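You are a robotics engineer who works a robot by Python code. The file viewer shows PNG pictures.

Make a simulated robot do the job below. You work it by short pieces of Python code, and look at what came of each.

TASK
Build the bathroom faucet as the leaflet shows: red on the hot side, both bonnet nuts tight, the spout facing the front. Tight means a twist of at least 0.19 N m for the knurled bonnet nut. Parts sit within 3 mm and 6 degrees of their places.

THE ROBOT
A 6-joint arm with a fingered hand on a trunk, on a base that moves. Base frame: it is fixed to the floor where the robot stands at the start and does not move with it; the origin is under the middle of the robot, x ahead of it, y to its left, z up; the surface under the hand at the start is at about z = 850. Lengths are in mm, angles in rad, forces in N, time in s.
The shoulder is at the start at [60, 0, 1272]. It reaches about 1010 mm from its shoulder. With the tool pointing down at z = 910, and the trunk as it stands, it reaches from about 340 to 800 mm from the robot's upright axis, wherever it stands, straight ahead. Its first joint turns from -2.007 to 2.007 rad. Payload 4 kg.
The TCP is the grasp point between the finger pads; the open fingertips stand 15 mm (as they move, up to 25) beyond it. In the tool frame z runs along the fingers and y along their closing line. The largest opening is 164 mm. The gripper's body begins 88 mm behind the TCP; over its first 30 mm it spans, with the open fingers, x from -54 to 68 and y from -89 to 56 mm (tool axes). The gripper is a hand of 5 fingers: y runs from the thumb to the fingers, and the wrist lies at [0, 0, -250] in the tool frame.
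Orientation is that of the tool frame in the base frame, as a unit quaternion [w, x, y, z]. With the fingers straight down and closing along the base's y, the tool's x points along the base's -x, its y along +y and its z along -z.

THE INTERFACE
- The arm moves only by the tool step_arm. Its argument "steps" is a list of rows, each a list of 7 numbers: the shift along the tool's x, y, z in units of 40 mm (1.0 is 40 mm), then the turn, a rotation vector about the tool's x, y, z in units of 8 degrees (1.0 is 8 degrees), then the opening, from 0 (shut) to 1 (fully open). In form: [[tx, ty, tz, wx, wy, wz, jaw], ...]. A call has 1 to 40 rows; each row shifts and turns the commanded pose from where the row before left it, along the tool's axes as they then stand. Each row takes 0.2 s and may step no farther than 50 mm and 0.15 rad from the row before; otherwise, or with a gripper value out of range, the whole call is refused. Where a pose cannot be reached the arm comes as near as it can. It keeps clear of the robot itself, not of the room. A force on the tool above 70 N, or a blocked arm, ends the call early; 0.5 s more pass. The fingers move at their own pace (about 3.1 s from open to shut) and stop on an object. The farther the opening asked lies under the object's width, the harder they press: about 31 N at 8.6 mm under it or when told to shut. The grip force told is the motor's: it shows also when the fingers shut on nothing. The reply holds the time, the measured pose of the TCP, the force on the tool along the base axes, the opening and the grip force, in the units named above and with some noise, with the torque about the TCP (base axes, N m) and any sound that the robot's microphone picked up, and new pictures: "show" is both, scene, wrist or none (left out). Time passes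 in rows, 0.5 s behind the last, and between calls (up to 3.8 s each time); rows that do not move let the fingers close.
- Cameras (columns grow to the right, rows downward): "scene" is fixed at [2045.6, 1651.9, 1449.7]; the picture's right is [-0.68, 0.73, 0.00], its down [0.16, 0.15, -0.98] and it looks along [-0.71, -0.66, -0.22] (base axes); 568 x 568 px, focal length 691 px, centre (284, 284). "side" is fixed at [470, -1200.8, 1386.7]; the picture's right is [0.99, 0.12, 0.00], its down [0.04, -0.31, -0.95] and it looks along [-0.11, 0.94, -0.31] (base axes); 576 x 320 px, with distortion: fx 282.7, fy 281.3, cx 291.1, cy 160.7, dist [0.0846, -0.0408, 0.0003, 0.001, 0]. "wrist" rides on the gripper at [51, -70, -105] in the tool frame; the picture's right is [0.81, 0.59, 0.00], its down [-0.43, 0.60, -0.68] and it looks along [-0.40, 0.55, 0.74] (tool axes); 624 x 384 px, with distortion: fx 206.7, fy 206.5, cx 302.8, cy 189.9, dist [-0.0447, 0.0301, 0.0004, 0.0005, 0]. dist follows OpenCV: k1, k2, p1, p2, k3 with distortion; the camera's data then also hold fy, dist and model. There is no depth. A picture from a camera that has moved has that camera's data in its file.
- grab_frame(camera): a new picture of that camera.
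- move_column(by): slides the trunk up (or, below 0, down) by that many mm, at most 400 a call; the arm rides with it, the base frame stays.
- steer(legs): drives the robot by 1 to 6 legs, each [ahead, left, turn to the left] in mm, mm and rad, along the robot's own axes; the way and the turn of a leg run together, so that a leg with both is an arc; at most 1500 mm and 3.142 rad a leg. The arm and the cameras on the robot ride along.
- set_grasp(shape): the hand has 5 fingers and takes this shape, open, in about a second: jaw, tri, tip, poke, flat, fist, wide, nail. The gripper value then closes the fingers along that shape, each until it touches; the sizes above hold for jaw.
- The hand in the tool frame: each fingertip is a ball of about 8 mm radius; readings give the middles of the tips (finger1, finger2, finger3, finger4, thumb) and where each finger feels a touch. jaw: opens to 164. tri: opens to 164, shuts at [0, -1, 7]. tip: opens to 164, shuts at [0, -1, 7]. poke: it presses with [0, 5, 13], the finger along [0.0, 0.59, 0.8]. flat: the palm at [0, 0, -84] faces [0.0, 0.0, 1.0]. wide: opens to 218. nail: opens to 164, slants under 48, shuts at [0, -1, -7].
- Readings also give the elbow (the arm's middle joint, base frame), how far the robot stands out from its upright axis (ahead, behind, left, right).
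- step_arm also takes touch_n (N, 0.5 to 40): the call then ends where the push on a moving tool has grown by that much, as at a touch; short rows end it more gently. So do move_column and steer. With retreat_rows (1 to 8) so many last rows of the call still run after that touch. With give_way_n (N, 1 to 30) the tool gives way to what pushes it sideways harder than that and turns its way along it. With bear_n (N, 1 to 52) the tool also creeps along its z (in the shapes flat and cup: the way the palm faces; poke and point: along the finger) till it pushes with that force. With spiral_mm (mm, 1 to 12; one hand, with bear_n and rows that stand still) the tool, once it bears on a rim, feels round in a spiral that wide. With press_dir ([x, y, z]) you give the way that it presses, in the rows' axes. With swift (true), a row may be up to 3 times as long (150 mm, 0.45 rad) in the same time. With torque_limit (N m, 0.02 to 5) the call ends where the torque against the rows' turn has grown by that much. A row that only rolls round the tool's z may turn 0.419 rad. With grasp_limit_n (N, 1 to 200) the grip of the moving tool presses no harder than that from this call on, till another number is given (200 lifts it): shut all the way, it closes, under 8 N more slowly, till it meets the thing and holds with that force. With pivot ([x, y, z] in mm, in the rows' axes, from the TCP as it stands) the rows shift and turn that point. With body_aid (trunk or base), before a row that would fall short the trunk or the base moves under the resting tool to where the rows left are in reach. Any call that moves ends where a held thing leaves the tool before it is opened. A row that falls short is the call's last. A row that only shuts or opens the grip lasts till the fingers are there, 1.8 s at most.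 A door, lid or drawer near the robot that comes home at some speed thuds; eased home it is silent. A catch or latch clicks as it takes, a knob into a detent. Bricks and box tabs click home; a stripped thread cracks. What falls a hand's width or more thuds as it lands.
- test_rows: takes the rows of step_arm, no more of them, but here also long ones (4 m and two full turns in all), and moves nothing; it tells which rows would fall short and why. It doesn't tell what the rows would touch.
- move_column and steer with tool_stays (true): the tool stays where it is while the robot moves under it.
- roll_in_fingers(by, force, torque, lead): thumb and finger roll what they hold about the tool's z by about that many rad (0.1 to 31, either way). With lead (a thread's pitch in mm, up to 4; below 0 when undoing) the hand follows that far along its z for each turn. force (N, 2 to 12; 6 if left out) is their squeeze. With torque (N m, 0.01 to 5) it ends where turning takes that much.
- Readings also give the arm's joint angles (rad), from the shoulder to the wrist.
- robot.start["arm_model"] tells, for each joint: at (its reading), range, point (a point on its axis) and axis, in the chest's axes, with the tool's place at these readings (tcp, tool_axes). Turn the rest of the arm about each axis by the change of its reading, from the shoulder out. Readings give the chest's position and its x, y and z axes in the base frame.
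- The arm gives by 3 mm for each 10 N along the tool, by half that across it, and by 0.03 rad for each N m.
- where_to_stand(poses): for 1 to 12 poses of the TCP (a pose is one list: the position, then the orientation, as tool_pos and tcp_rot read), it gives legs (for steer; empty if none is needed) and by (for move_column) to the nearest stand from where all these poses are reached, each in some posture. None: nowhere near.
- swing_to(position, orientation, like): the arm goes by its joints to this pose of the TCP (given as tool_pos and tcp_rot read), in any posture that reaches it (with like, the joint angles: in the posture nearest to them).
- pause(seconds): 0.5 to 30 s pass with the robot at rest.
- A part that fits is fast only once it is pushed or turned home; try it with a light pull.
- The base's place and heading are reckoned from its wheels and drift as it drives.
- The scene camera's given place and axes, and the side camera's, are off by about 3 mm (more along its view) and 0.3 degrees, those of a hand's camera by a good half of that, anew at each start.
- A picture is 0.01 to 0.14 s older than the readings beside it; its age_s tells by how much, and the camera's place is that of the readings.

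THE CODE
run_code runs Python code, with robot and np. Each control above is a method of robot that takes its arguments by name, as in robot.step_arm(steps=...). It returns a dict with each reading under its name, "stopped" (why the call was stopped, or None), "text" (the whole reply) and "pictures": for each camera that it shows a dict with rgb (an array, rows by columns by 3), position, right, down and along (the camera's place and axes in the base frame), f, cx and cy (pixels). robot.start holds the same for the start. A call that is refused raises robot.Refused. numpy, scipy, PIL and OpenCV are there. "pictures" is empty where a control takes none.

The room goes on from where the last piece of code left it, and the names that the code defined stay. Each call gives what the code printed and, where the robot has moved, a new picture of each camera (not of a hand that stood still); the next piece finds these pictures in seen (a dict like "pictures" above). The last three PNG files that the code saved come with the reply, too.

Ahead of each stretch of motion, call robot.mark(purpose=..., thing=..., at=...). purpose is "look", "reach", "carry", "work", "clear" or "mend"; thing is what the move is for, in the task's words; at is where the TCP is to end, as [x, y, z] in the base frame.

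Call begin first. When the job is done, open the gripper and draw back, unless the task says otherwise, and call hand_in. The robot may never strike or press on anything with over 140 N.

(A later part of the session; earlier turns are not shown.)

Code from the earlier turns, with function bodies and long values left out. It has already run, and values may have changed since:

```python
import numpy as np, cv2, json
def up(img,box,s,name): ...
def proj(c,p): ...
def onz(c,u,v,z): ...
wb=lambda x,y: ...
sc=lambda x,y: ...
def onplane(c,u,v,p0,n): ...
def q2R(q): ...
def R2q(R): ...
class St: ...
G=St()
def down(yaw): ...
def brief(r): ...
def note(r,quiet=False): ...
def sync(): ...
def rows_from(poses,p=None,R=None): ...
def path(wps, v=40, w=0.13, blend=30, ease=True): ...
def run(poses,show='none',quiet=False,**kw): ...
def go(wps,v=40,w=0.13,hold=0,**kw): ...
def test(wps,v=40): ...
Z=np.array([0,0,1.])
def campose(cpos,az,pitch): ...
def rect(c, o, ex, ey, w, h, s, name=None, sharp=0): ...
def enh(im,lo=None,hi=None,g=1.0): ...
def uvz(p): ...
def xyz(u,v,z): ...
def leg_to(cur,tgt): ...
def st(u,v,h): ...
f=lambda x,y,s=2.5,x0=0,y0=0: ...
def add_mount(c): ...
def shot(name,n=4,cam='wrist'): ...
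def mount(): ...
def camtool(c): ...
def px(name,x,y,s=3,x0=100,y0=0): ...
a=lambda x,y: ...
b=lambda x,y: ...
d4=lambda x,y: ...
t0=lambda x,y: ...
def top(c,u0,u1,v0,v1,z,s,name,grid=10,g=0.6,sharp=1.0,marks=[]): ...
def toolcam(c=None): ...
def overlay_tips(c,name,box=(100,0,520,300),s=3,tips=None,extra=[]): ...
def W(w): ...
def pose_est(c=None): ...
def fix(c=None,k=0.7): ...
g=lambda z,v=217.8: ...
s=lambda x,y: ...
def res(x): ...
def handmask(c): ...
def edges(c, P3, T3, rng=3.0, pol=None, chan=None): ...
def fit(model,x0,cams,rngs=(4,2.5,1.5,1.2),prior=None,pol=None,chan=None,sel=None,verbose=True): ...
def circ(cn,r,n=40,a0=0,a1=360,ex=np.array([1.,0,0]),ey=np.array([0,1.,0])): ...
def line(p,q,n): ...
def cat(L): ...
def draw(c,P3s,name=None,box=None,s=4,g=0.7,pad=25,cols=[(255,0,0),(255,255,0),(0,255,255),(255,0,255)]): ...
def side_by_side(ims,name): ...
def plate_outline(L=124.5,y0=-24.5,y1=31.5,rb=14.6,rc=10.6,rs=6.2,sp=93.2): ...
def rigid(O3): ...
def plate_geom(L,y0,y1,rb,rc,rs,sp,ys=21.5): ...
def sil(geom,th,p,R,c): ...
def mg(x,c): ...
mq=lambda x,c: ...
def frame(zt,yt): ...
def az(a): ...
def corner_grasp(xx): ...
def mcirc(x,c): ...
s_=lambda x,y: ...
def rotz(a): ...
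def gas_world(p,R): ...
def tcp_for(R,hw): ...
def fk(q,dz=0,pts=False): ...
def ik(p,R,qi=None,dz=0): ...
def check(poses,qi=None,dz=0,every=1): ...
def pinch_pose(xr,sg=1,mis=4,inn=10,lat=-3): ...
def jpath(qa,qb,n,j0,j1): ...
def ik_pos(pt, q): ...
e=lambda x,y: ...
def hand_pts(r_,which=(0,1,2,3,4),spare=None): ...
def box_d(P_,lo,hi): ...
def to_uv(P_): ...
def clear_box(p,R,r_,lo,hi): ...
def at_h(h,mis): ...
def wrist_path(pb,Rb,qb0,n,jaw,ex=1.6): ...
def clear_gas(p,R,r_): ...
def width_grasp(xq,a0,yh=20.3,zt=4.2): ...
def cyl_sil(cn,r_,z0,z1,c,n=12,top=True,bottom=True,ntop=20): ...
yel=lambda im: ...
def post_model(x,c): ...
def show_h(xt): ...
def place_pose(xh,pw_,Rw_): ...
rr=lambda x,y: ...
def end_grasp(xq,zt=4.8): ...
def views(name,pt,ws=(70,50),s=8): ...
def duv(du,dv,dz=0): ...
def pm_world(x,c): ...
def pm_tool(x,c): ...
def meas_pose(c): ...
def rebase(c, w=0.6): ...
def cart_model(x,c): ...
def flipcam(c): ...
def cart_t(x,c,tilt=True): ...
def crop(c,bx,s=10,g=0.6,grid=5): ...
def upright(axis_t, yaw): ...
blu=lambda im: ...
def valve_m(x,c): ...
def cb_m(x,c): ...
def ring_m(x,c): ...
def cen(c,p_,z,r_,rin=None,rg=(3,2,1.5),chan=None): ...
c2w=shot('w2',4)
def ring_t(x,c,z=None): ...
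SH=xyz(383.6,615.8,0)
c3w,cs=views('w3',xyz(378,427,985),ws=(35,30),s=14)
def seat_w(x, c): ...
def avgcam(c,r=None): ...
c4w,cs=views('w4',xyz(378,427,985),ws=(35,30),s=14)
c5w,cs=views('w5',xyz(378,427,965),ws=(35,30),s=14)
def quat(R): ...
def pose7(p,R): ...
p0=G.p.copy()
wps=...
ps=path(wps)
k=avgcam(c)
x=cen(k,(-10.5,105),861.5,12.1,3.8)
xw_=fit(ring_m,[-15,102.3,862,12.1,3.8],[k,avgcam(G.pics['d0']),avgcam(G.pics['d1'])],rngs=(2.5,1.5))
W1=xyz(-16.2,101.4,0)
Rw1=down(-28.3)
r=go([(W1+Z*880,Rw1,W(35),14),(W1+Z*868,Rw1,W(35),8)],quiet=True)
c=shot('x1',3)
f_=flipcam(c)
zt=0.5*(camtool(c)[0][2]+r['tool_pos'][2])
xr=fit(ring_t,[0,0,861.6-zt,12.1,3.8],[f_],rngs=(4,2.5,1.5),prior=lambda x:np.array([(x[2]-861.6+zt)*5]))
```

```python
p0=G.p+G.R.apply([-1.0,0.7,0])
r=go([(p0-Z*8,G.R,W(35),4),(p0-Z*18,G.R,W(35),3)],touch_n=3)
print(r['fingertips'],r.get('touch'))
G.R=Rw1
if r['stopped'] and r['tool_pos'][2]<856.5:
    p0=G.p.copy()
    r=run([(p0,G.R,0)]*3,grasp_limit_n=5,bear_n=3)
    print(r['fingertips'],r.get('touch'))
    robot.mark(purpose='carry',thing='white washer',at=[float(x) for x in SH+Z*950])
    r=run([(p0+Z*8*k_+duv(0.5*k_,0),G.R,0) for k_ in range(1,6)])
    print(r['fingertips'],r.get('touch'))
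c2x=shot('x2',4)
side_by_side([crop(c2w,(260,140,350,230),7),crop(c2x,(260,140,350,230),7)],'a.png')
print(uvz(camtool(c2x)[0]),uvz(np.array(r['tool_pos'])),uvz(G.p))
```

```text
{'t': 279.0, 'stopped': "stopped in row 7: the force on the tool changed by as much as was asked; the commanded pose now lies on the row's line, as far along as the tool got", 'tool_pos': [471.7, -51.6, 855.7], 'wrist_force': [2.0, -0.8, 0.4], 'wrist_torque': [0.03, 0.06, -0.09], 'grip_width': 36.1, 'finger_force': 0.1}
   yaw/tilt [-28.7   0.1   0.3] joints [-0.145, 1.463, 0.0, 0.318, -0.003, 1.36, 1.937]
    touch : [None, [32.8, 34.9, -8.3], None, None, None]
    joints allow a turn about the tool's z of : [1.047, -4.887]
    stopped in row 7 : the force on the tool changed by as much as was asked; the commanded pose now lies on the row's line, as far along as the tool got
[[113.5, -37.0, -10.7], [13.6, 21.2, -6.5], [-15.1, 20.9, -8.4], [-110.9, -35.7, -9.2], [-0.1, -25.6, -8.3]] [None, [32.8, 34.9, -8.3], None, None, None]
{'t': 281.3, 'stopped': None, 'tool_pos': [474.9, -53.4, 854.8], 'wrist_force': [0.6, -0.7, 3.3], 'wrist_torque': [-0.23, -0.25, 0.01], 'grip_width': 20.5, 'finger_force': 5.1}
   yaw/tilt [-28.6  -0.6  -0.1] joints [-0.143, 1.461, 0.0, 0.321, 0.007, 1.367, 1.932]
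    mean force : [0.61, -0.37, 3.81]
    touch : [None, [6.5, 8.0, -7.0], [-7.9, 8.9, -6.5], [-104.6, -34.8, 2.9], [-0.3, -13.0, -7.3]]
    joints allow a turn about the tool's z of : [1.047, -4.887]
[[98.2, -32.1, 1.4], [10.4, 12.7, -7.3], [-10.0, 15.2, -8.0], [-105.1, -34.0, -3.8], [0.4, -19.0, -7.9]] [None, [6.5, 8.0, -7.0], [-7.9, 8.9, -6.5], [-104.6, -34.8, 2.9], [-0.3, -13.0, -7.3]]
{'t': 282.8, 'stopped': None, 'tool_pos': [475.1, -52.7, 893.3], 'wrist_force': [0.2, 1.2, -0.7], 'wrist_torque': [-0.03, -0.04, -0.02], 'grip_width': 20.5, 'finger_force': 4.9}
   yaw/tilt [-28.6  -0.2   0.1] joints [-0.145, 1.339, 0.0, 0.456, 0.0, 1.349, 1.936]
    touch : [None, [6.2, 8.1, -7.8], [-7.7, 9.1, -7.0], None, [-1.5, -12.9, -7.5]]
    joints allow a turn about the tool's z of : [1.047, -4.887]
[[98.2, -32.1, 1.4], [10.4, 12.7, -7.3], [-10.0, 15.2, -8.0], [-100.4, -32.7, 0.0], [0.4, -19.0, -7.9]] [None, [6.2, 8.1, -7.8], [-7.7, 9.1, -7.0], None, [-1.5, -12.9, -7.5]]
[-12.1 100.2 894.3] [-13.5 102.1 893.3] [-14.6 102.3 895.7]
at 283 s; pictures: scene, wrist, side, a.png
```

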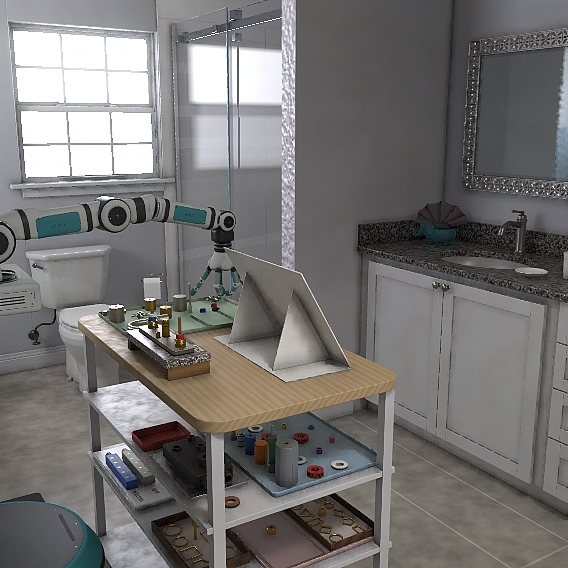

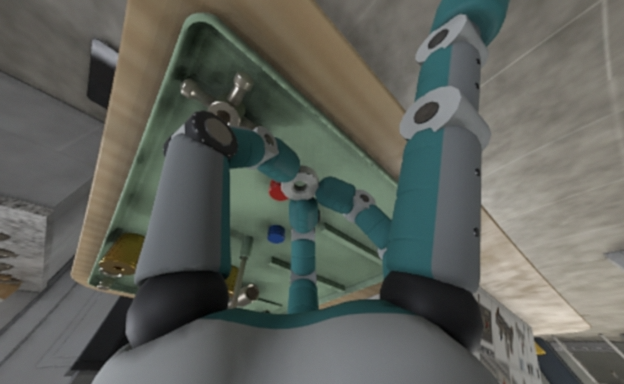

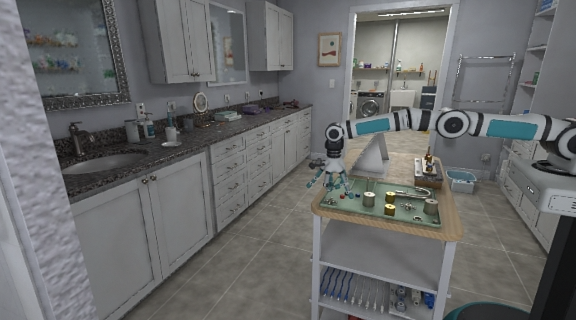

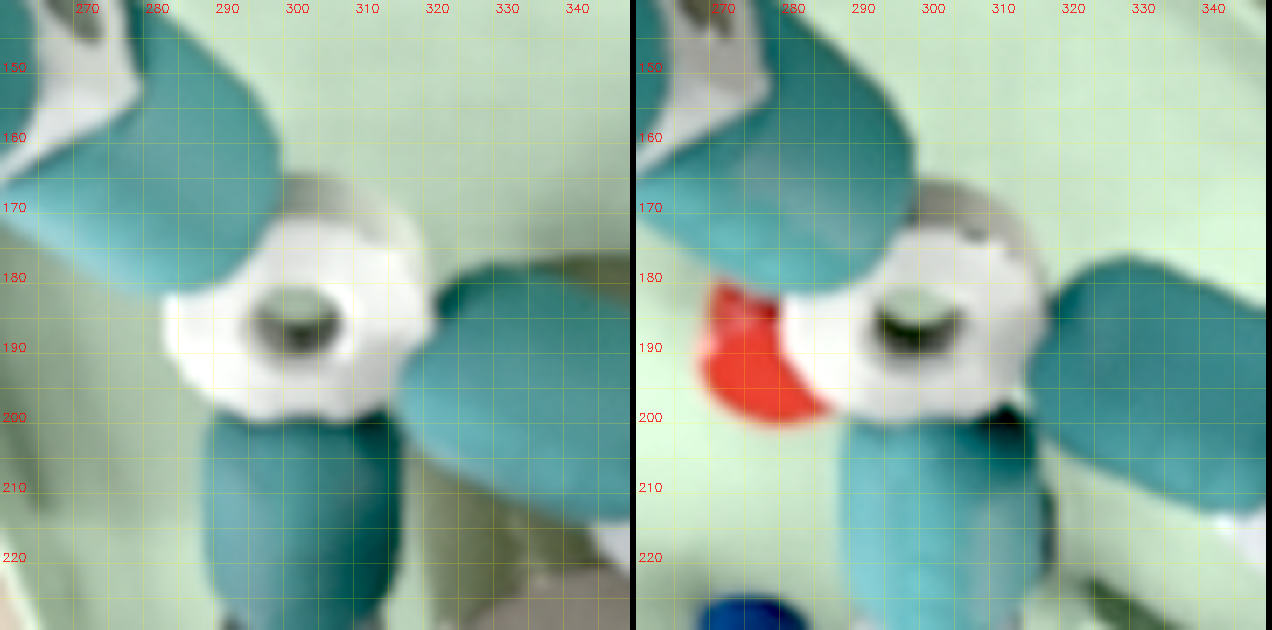

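```python
f_=flipcam(c2x)
xr=fit(ring_t,[-1.3,-0.5,7.6,12,4.3],[f_],rngs=(2,1.5),prior=lambda x:np.array([(x[2]-7.6)*5,(x[3]-12.1)*3]));print(xr.round(2))
held=np.array([xr[0],-xr[1],0.])
G.p=camtool(avgcam(c2x))[0].copy();p0=G.p.copy()
Rt=down(-28.3)
pt=SH+Z*995-Rt.apply(held)
wps=[(xyz(15,115,930),Rt,0,22),(xyz(62,172,987),Rt,0,32),(xyz(305,380,1016),Rt,0,45),(pt+duv(-10,-35,15),Rt,0,42),(pt,Rt,0,14)]
ps=path(wps);t=robot.test_rows(steps=rows_from(ps));print(len(ps),t['text'][:160])
r=run(ps)
print(r['fingertips'],r.get('touch'))
c3x,cs=views('x3',xyz(378,616,985),ws=(35,30),s=14)
side_by_side([crop(c3w,(260,105,350,215),7),crop(c3x,(260,105,350,215),7)],'a.png')
print(uvz(camtool(c3x)[0]),uvz(np.array(r['tool_pos'])),uvz(G.p))
```

```text
fit n [25] rms px 0.41
[-1.16  0.86  7.6  12.14  4.05]
22 every row is in reach
fingertips at the last pose, as now bent (base frame): [[886.0, 366.0, 994.0], [985.0, 364.0, 1002.0], [1004.0, 356.0, 1003.0], [1060.0, 2
{'t': 288.1, 'stopped': None, 'tool_pos': [986.8, 347.6, 994.7], 'wrist_force': [0.9, 0.9, 0.8], 'wrist_torque': [-0.01, 0.0, 0.02], 'grip_width': 19.5, 'finger_force': 5.3}
   yaw/tilt [-28.6  -0.2   0.1] joints [0.845, 0.494, 0.0, 1.691, -0.003, 0.958, 0.946]
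    touch : [None, [6.1, 8.2, -7.6], [-6.6, 9.7, -6.4], None, [-0.6, -13.3, -5.2]]
    joints allow a turn about the tool's z of : [1.92, -3.84]
[[98.2, -32.1, 1.4], [10.4, 12.7, -7.3], [-10.2, 13.8, -7.7], [-100.4, -32.7, 0.0], [0.4, -19.0, -7.9]] [None, [6.1, 8.2, -7.6], [-6.6, 9.7, -6.4], None, [-0.6, -13.3, -5.2]]
[383.6 615.3 993.9] [383.4 616.4 994.7] [382.7 616.9 995. ]
at 288 s; pictures: scene, wrist, side, b.png, a.png
```

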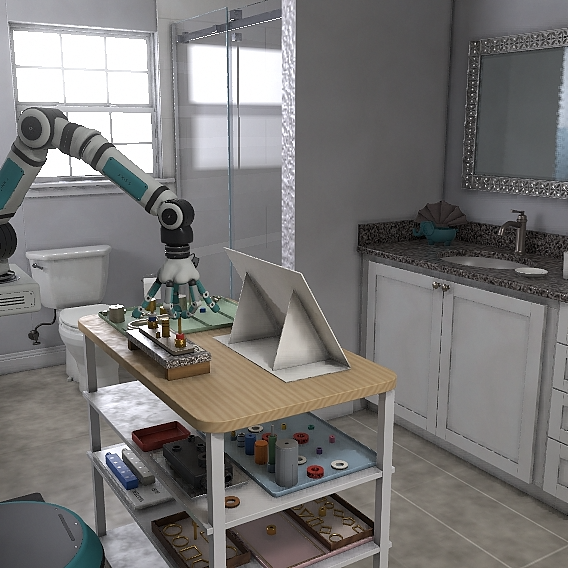

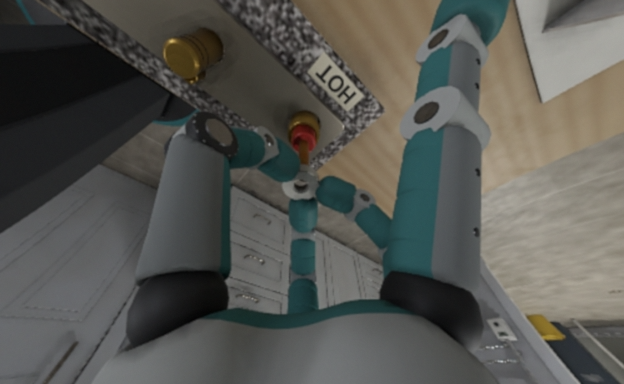

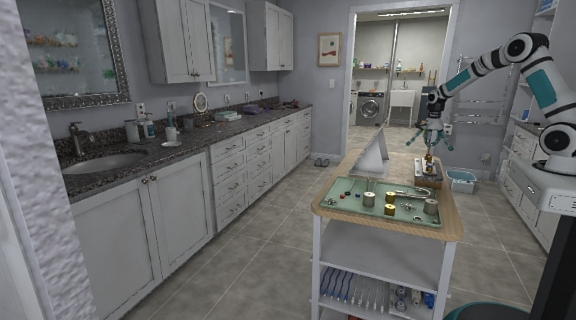

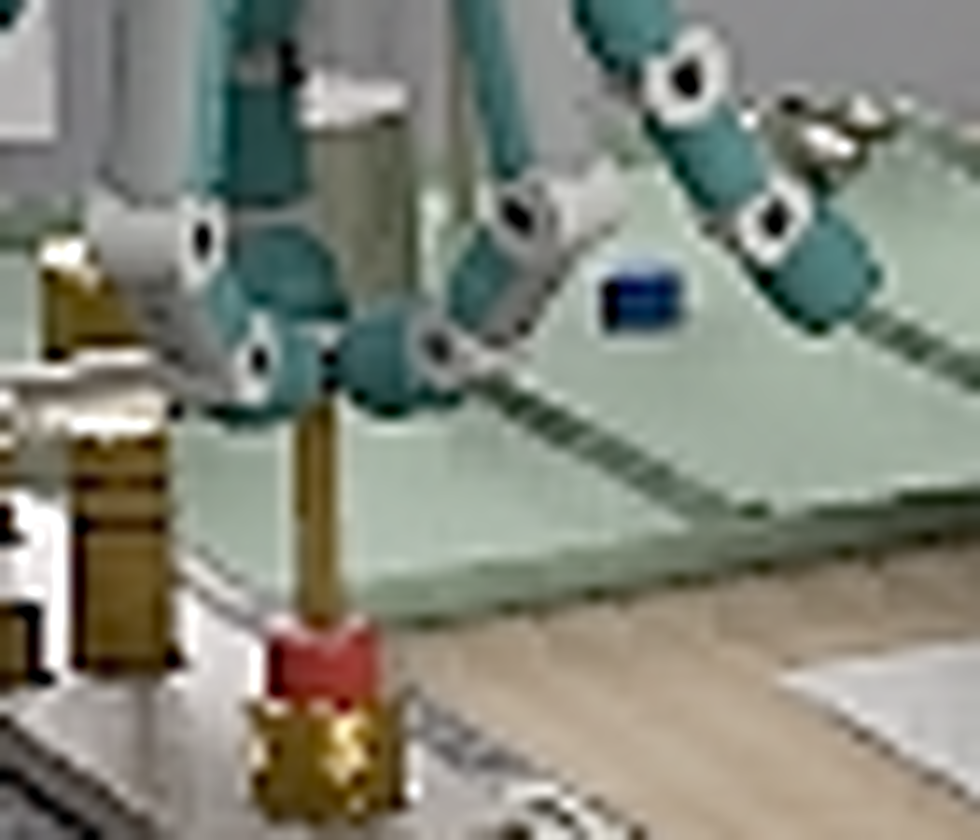

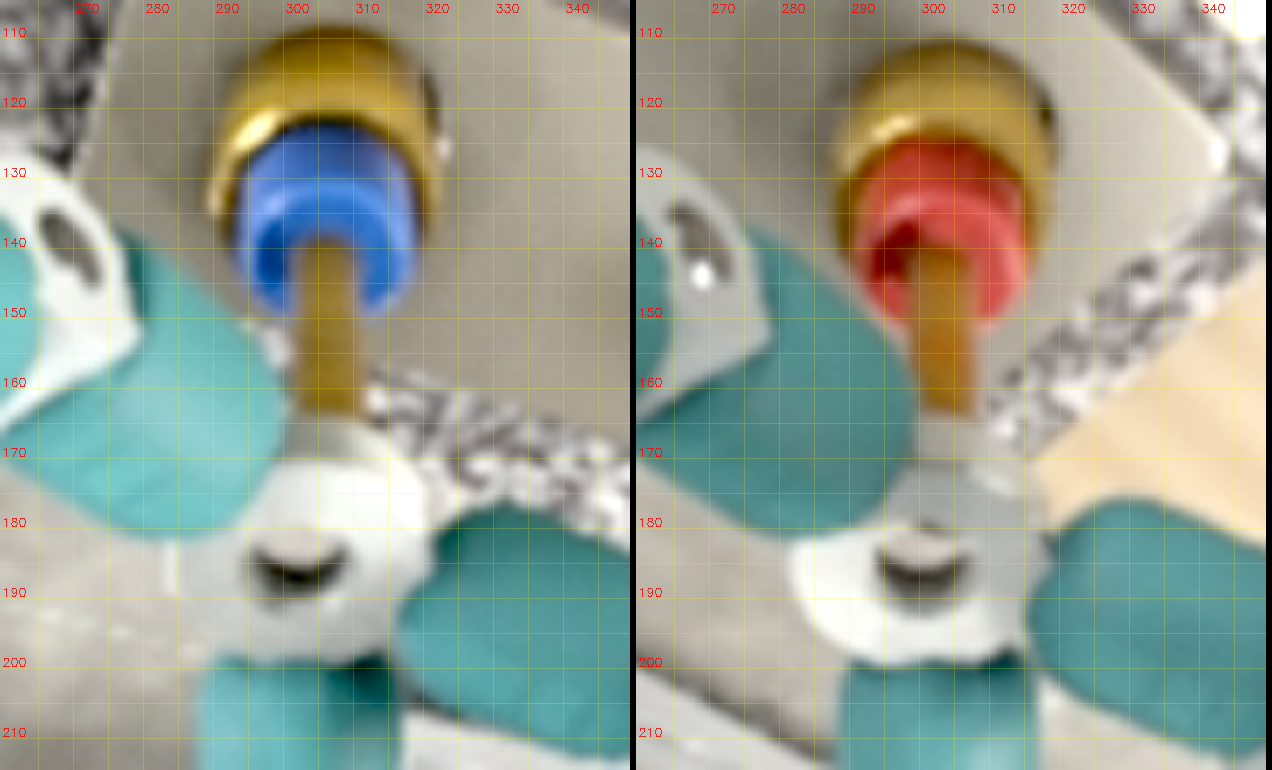

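```python
f4_=flipcam(c4w)
# height of the stem top from the threaded picture
for z in(9,10,11,12): print(z,proj(f4_,np.array([0.37-0.59*3.0,0.04-0.81*3.0,z])).round(1))
f_=flipcam(c3x)
for z in(-3,-4): print('stem far edge ->',(onz(f_,304.1,181.3,z)+np.array([0.59,0.81,0])*3.0).round(1))
k=avgcam(c3x);xs=fit(seat_w,[383.6,615.8,949,9.8,3.3,12.5],[k],rngs=(2.5,1.5,1.2),prior=lambda x:3*(x[2:]-np.array([949.5,9.6,3.3,12.0])));print(xs.round(2),uvz(camtool(k)[0]),uvz(camtool(k)[0]+G.R.apply(held)))
```

```text
9 [302.1 190.6]
10 [302.1 191.7]
11 [302.1 192.8]
12 [302.1 193.9]
stem far edge -> [ 0.  -2.7 -3. ]
stem far edge -> [-0.5 -3.4 -4. ]
fit n [48] rms px 0.38
[381.84 615.44 949.53   9.7    3.45  12.11] [383.5 615.8 994.3] [384.4 614.7 994.3]
at 288 s; pictures: none, as the robot has not moved
```

```python
p0=G.p+duv(-1.4,1.7,0)
r=go([(p0,G.R,0,2),(p0-Z*8,G.R,0,2),(p0-Z*14,G.R,0,3)],touch_n=1.5)
c4x=shot('x4',3)
side_by_side([crop(c4w,(260,105,350,215),7),crop(c4x,(260,105,350,215),7)],'a.png')
print(uvz(camtool(c4x)[0]),uvz(np.array(r['tool_pos'])),uvz(G.p))
```

```text
{'t': 290.4, 'stopped': None, 'tool_pos': [986.7, 349.4, 980.8], 'wrist_force': [-0.2, 0.1, -0.7], 'wrist_torque': [-0.01, 0.0, 0.05], 'grip_width': 19.5, 'finger_force': 4.7}
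   yaw/tilt [-28.6  -0.2   0.1] joints [0.846, 0.518, 0.0, 1.691, -0.003, 0.934, 0.944]
    touch : [None, [6.3, 7.9, -6.8], [-7.1, 9.0, -7.1], None, [-1.1, -12.4, -6.6]]
    joints allow a turn about the tool's z of : [1.92, -3.84]
[384.7 617.9 980.7] [382.9 618.1 980.8] [381.3 618.6 981. ]
at 290 s; pictures: scene, wrist, side, a.png
```

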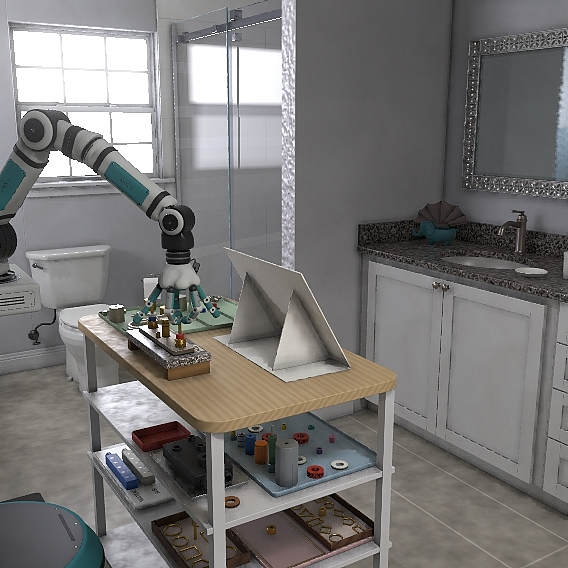

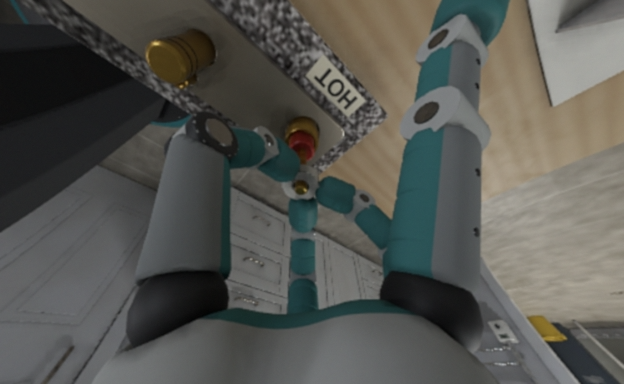

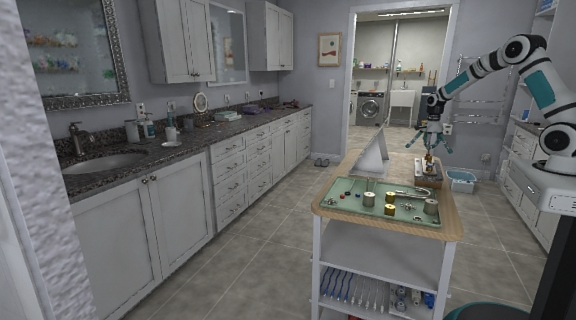

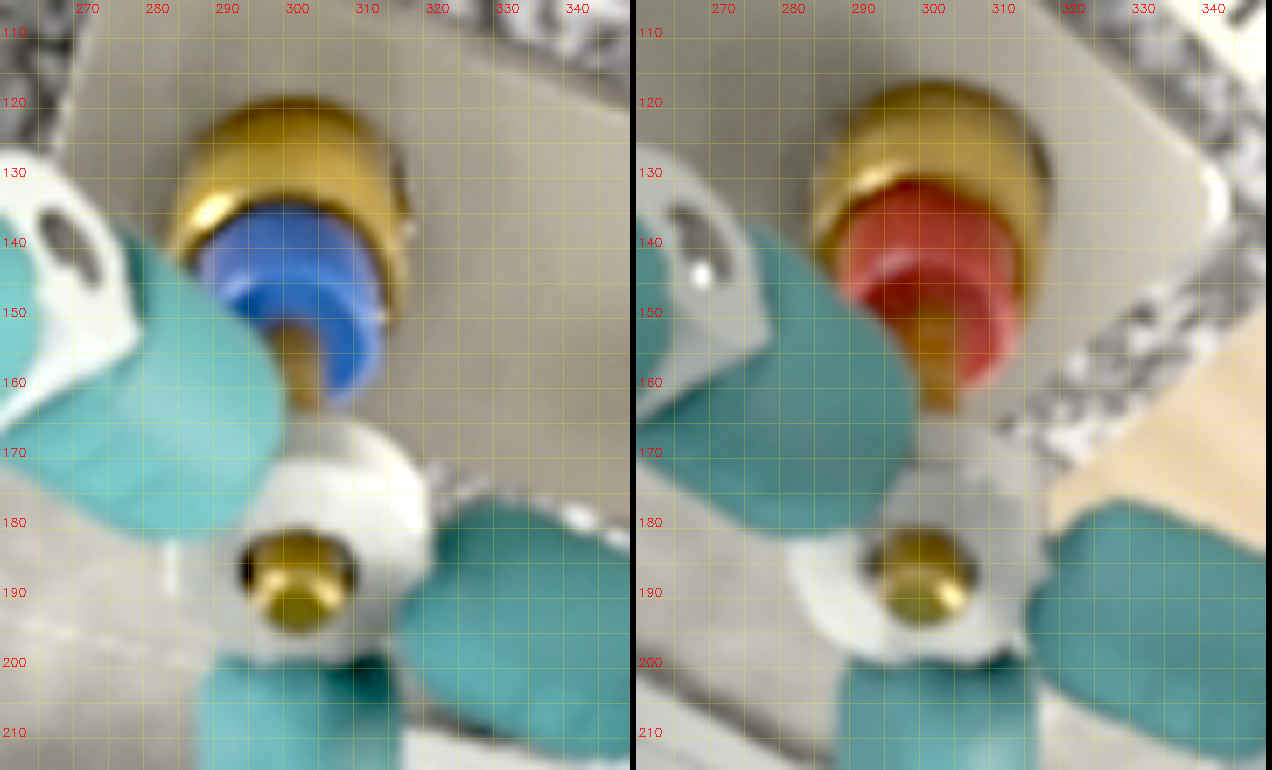

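```python
p0=G.p+duv(-0.6,-0.8,0)
robot.mark(purpose='carry',thing='white washer',at=[float(x) for x in p0-Z*32])
r=go([(p0-Z*24,G.R,0,6),(p0-Z*32,G.R,0,2.5)],touch_n=1.5)
G.R=Rt
robot.mark(purpose='clear',thing='white washer',at=[float(x) for x in G.p+Z*55])
r=run([(G.p,G.R,W(36))],grasp_limit_n=200)
c5x=shot('x5',3)
print(uvz(camtool(c5x)[0]),uvz(np.array(r['tool_pos'])),uvz(G.p))
side_by_side([crop(c5w,(260,125,350,245),7),crop(c5x,(260,125,350,245),7)],'a.png')
# nut models from stored pictures
def cyl_m(x,c): return cyl_sil(xyz(x[0],x[1],0),x[2],854,x[3],c,n=10,ntop=20)
for p_ in((221.8,147.3),(223.2,24.6)):
    ks=[avgcam(G.pics[n]) for n in('c0','c1','p1','p2')]
    x=fit(cyl_m,[p_[0],p_[1],18,887],ks,rngs=(3,2,1.5),chan=yel);print(x.round(1))
    if p_[1]>100: side_by_side([draw(k_,[cyl_m(x,k_)[0]],None,s=4,pad=10) for k_ in ks],'b.png')
```

```text
{'t': 291.9, 'stopped': "stopped in row 5: the force on the tool changed by as much as was asked; the commanded pose now lies on the row's line, as far along as the tool got", 'tool_pos': [986.0, 349.0, 968.4], 'wrist_force': [0.0, 0.4, -0.1], 'wrist_torque': [0.03, 0.04, -0.01], 'grip_width': 19.6, 'finger_force': 5.3}
   yaw/tilt [-28.6  -0.3  -0.1] joints [0.845, 0.536, 0.0, 1.698, -0.003, 0.909, 0.946]
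    touch : [None, [6.1, 6.7, -5.1], [-8.2, 7.7, -4.1], None, [-2.4, -12.7, -0.4]]
    joints allow a turn about the tool's z of : [1.92, -3.84]
    stopped in row 5 : the force on the tool changed by as much as was asked; the commanded pose now lies on the row's line, as far along as the tool got
{'t': 293.4, 'stopped': None, 'tool_pos': [985.9, 349.2, 968.4], 'wrist_force': [0.1, -0.6, 0.0], 'wrist_torque': [0.02, -0.01, -0.01], 'grip_width': 35.9, 'finger_force': 0.0}
   yaw/tilt [-28.6  -0.2   0.1] joints [0.845, 0.538, 0.0, 1.698, -0.003, 0.909, 0.946]
    mean force : [0.07, 0.1, -0.23]
    joints allow a turn about the tool's z of : [1.92, -3.84]
[382.9 617.4 968.4] [382.2 617.7 968.4] [382.3 617.6 968.4]
fit n [59, 60, 49, 33] rms px 0.5
[221.8 147.7  17.  890. ]
fit n [60, 59, 58, 45] rms px 0.45
[223.2  25.3  16.9 889.8]
at 293 s; pictures: scene, wrist, side, a.png, b.png
```

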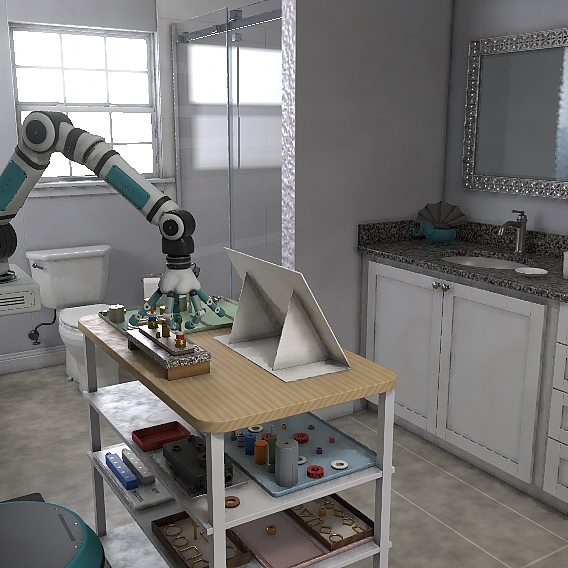

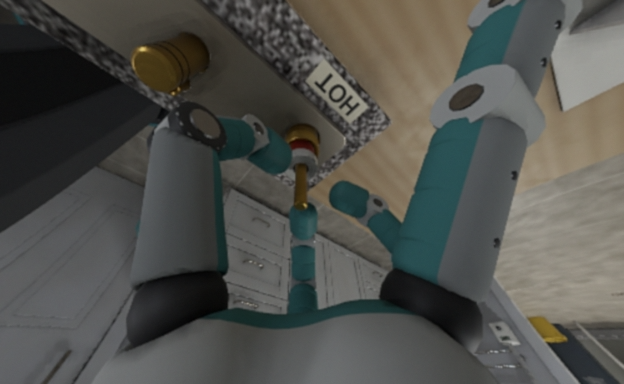

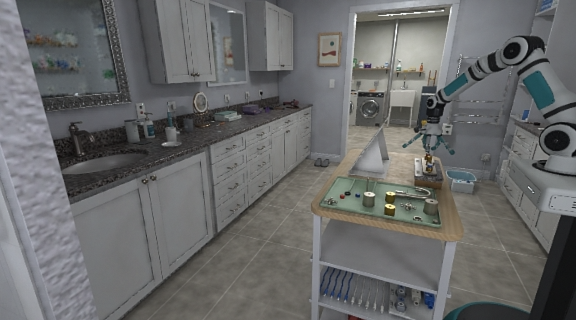

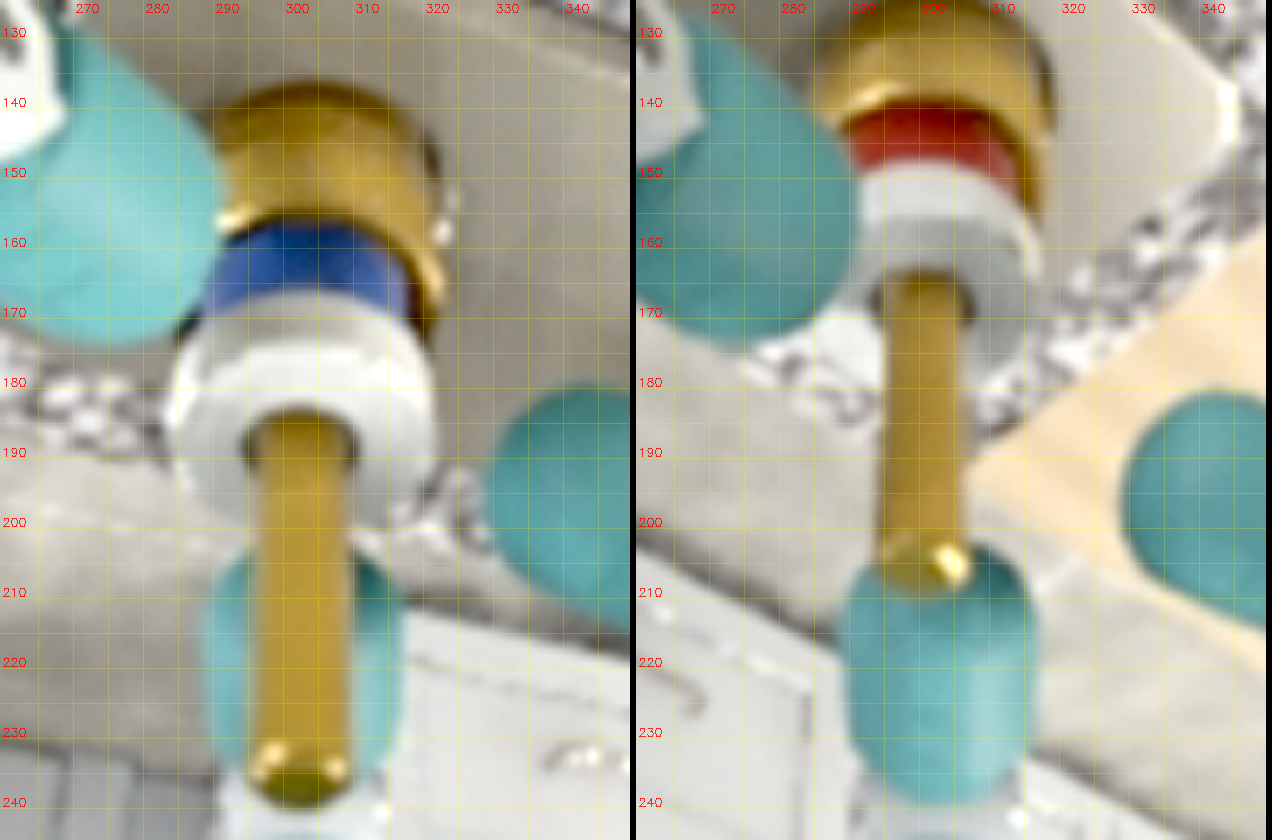

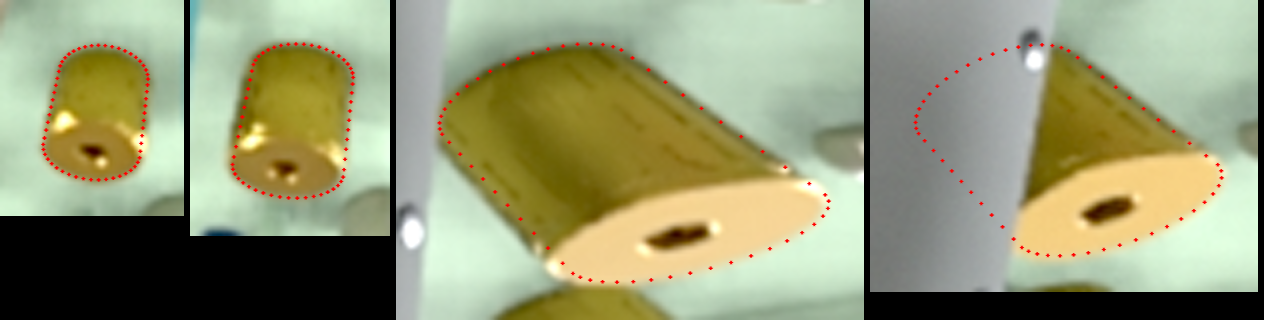

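```python
G.p=xyz(382.6,617.4,968.4);p0=G.p.copy()
r=go([(p0+Z*50,G.R,W(45),22)],quiet=True)
r=note(robot.set_grasp(shape='jaw'),True);G.j=1.0
N1=xyz(221.8,147.7,0);N2=xyz(223.2,25.3,0);Rn=down(185)
robot.mark(purpose='reach',thing='knurled bonnet nut',at=[float(x) for x in N1+Z*884])
wps=[(xyz(365,500,1030),down(20),W(130),40),(xyz(335,380,1025),down(70),W(95),40),(xyz(260,220,985),down(145),W(52),40),(N1+Z*922,Rn,W(52),30)]
ps=path(wps,w=0.145);t=robot.test_rows(steps=rows_from(ps));print(len(ps),t['text'][:160])
r=run(ps)
c,cs=views('u0',xyz(378,520,955),ws=(45,35),s=12)
k=avgcam(c);x=fit(cyl_m,[221.8,147.7,17,890],[k],rngs=(3,2,1.5),chan=yel,prior=lambda x:3*(x[2:]-np.array([17,890])));print(x.round(1))
draw(k,[cyl_m(x,k)[0]],'c.png',s=8,pad=20)
print(uvz(camtool(c)[0]),uvz(np.array(r['tool_pos'])),uvz(G.p))
```

```text
27 every row is in reach
fingertips at the last pose, as now bent (base frame): [[796.0, -30.0, 915.0], [772.0, -132.0, 915.0], [666.0, -141.0, 915.0], [626.0, -45
{'t': 301.6, 'stopped': None, 'tool_pos': [711.3, -67.6, 922.3], 'wrist_force': [0.7, 0.0, -0.7], 'wrist_torque': [0.01, 0.03, 0.0], 'grip_width': 51.7, 'finger_force': 0.0}
   yaw/tilt [-1.752e+02  1.000e-01  0.000e+00] joints [-0.113, 0.532, 0.0, 1.847, 0.0, 0.764, -1.82]
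    joints allow a turn about the tool's z of : [4.712, -1.047]
fit n [36] rms px 0.34
[221.6 147.7  17.4 890.1]
[220.1 144.1 921.3] [219.  146.  922.3] [221.8 147.7 922. ]
at 302 s; pictures: scene, wrist, side, a.png, b.png, c.png
```

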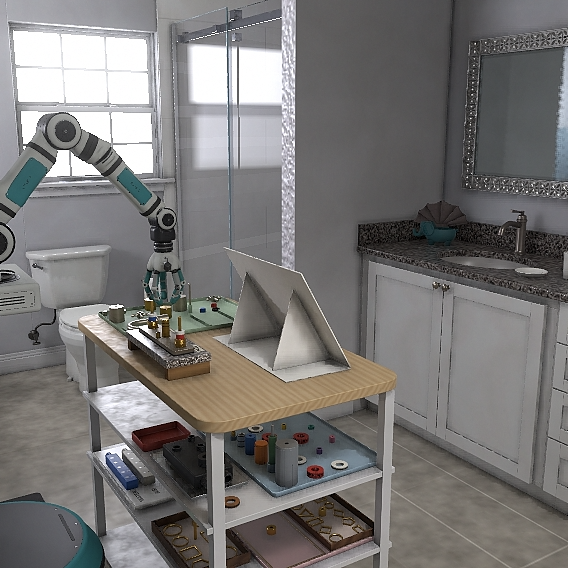

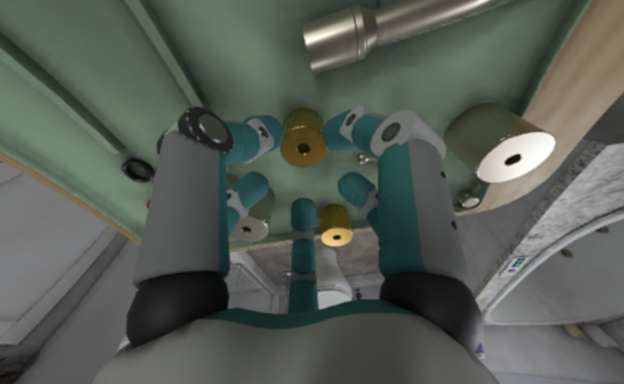

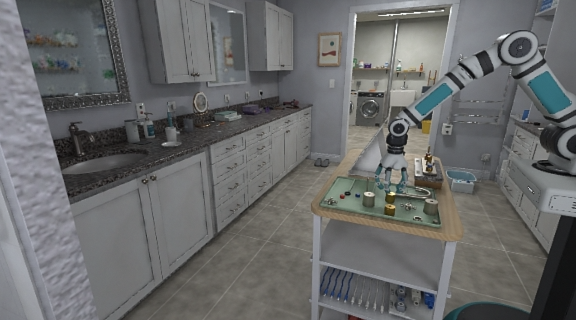

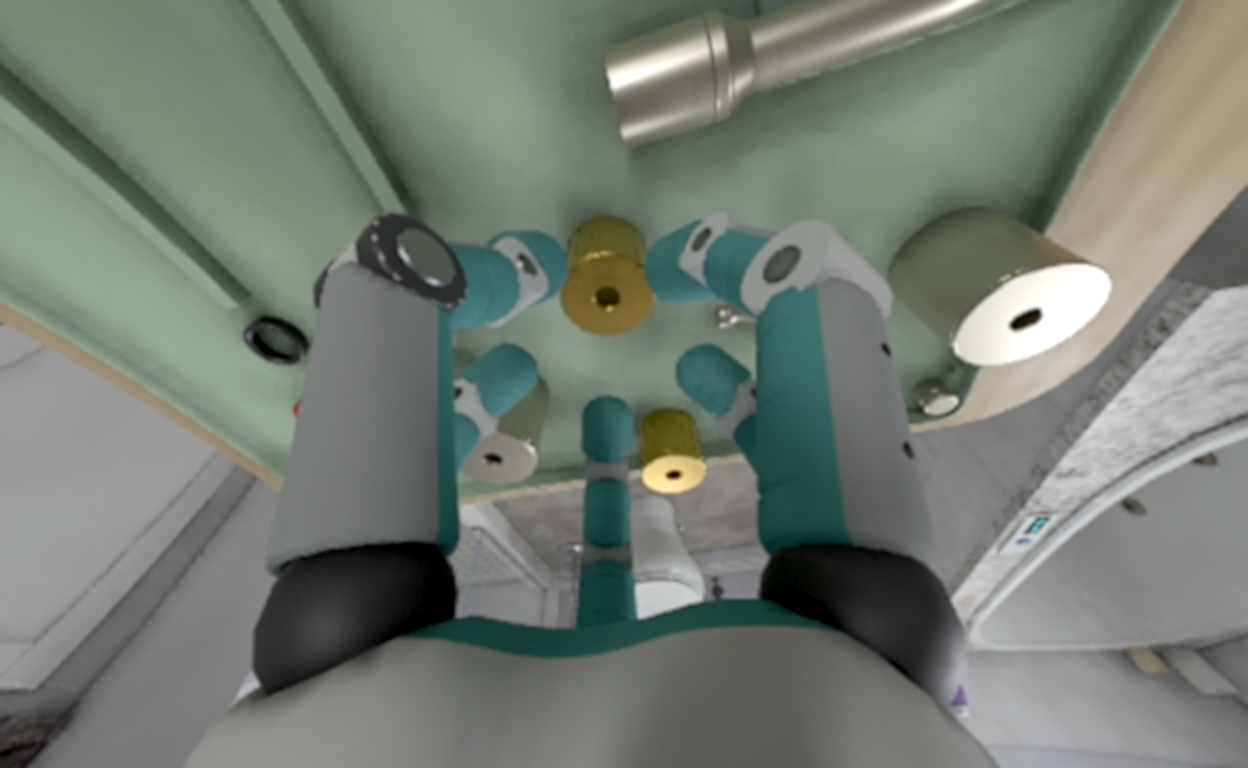

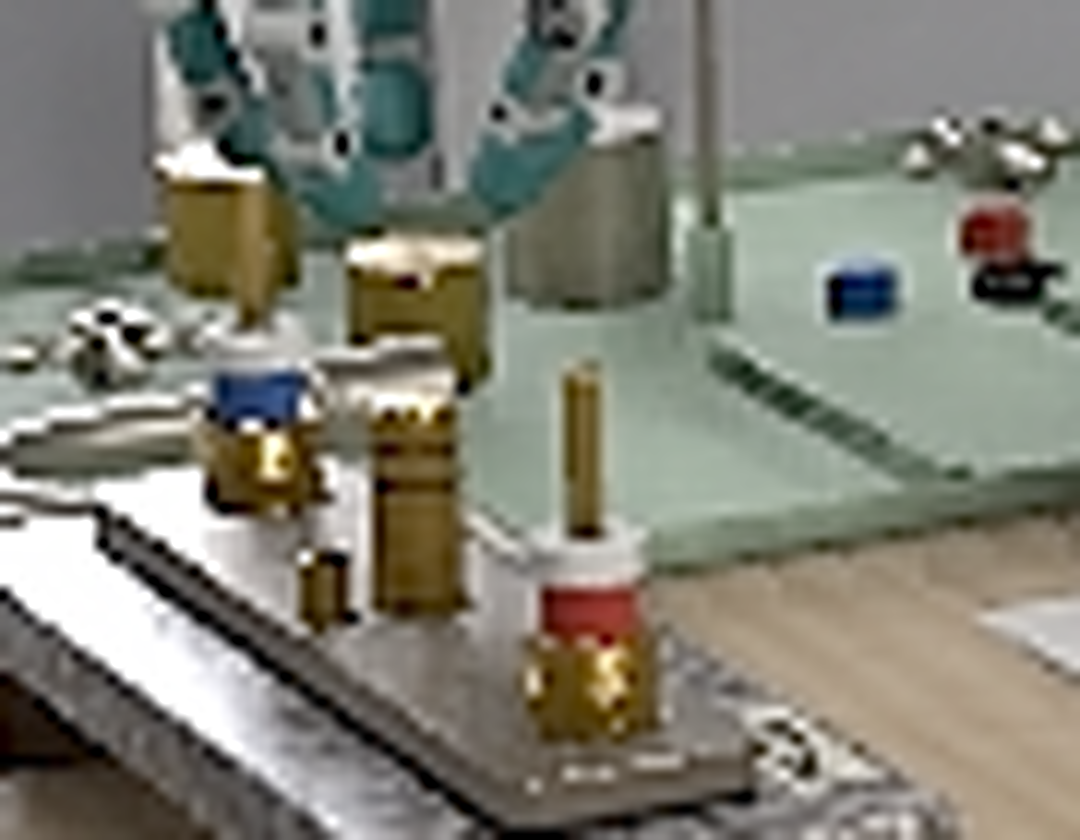

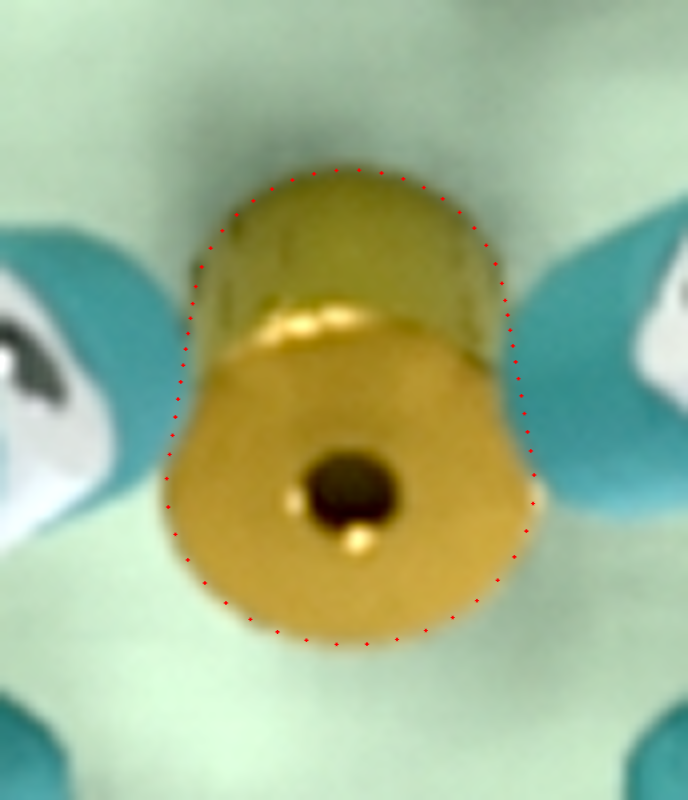

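```python
G.p=camtool(k)[0].copy()
N1=xyz(221.5,147.5,0)
r=go([(N1+Z*905,Rn,W(50),9),(N1+Z*884,Rn,W(46),9)],quiet=True)
c=shot('u1',3);f_=flipcam(c);zt=0.5*(camtool(c)[0][2]+r['tool_pos'][2])
xr=fit(ring_t,[0,0,890-zt,17.3,4.3],[f_],rngs=(3,2,1.5),prior=lambda x:np.array([(x[2]-890+zt)*5]));print(xr.round(2),zt)
draw(f_,[ring_t(xr,f_)[0]],'a.png',s=7,pad=30)
print(uvz(camtool(c)[0]),uvz(np.array(r['tool_pos'])),uvz(G.p))
```

```text
fit n [43] rms px 0.37
[-1.82 -2.9   4.47 18.    4.41] 885.5322561694298
[222.  149.3 886.1] [221.  152.3 885. ] [221.5 147.5 884. ]
at 304 s; pictures: scene, wrist, side, a.png
```

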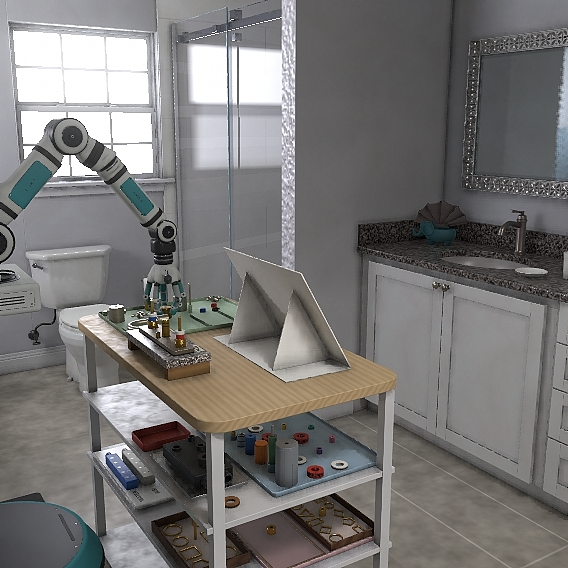

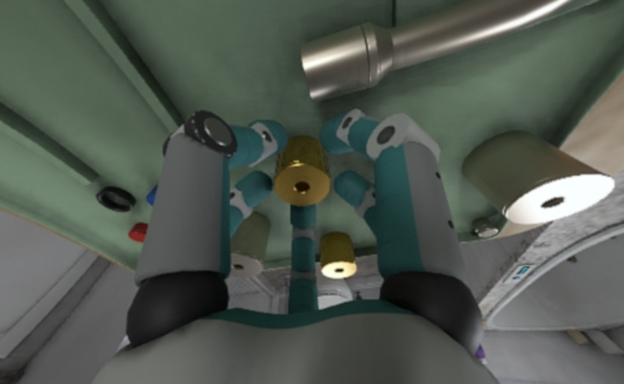

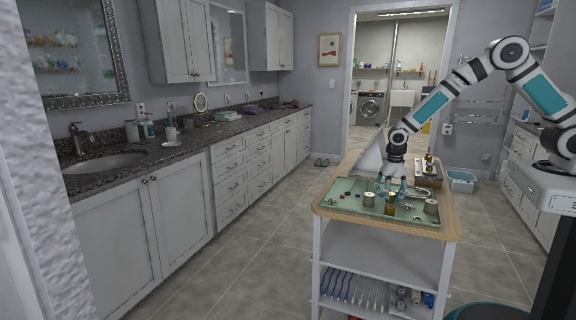

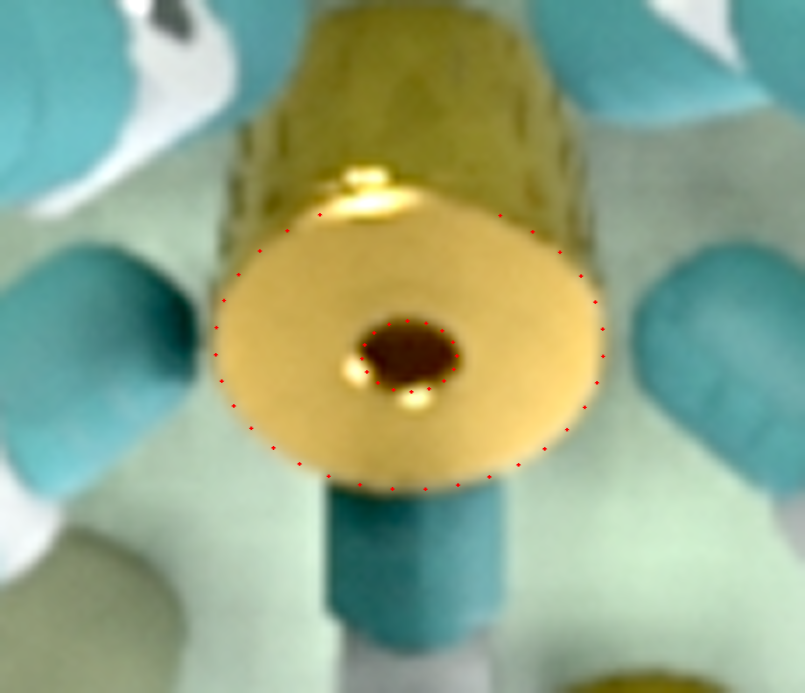

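```python
G.p=xyz(221.5,150.3,885.2)
p0=G.p+G.R.apply([-1.1,2.4,0.7])
r=go([(p0,G.R,W(42),1.2)],quiet=True)
r=run([(p0,G.R,0)]*3,grasp_limit_n=20)
print(r['fingertips'],r.get('touch'))
robot.mark(purpose='carry',thing='knurled bonnet nut',at=[float(x) for x in SH+Z*960])
r=go([(p0+Z*40,G.R,0,14)])
print(r['fingertips'],r.get('touch'))
c=shot('u2',3);f_=flipcam(c)
xr=fit(ring_t,[0,0,5.5,18,4.4],[f_],rngs=(3,2,1.5),prior=lambda x:np.array([(x[3]-18)*5]));print(xr.round(2))
draw(f_,[ring_t(xr,f_)[0],cyl_sil(np.array([xr[0],xr[1],0]),17.7,xr[2]-36,xr[2],f_)[0]],'a.png',s=7,pad=20)
def tipc(tips):
    t=np.array(tips)[:,:2];A=np.c_[2*t,np.ones(len(t))];s=np.linalg.lstsq(A,(t**2).sum(1),rcond=None)[0];return s[:2].round(2),round(float(np.sqrt(s[2]+s[0]**2+s[1]**2)),2)
print(tipc(r['fingertips']),tipc(r['touch']))
```

```text
{'t': 306.6, 'stopped': None, 'tool_pos': [713.2, -65.0, 883.5], 'wrist_force': [-0.8, -0.3, -0.3], 'wrist_torque': [-0.01, 0.01, 0.03], 'grip_width': 32.5, 'finger_force': 17.2}
   yaw/tilt [-1.752e+02 -0.000e+00  1.000e-01] joints [-0.106, 0.6, 0.0, 1.857, 0.003, 0.684, -1.829]
    mean force : [0.03, 0.07, 0.09]
    touch : [[17.1, -4.8, 5.3], [9.0, 14.2, 5.8], [-11.3, 15.4, 6.0], [-18.3, -4.5, 5.6], [0.0, -18.1, 6.2]]
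    joints allow a turn about the tool's z of : [4.712, -1.047]
[[21.7, -7.1, 6.7], [13.1, 18.1, 6.4], [-14.5, 19.3, 5.8], [-22.9, -7.4, 6.2], [-0.4, -22.6, 5.8]] [[17.1, -4.8, 5.3], [9.0, 14.2, 5.8], [-11.3, 15.4, 6.0], [-18.3, -4.5, 5.6], [0.0, -18.1, 6.2]]
{'t': 307.9, 'stopped': None, 'tool_pos': [713.9, -65.7, 923.3], 'wrist_force': [0.6, 0.5, -1.4], 'wrist_torque': [-0.02, -0.05, -0.03], 'grip_width': 32.7, 'finger_force': 19.5}
   yaw/tilt [-1.752e+02 -0.000e+00  1.000e-01] joints [-0.106, 0.524, 0.0, 1.855, 0.003, 0.763, -1.829]
    touch : [[17.8, -5.3, 6.2], [10.1, 13.5, 6.1], [-10.1, 15.2, 6.0], [-18.1, -4.6, 4.9], [0.5, -17.8, 6.1]]
    joints allow a turn about the tool's z of : [4.712, -1.047]
[[21.7, -7.1, 6.7], [13.1, 18.1, 6.4], [-13.4, 18.5, 6.0], [-21.3, -6.1, 5.8], [-0.4, -22.6, 5.8]] [[17.8, -5.3, 6.2], [10.1, 13.5, 6.1], [-10.1, 15.2, 6.0], [-18.1, -4.6, 4.9], [0.5, -17.8, 6.1]]
fit n [36] rms px 0.38
[ 0.06 -0.3   7.85 18.    4.45]
(array([0.14, 0.02]), 22.56) (array([-0.35, -0.34]), 18.06)
at 308 s; pictures: scene, wrist, side, a.png
```

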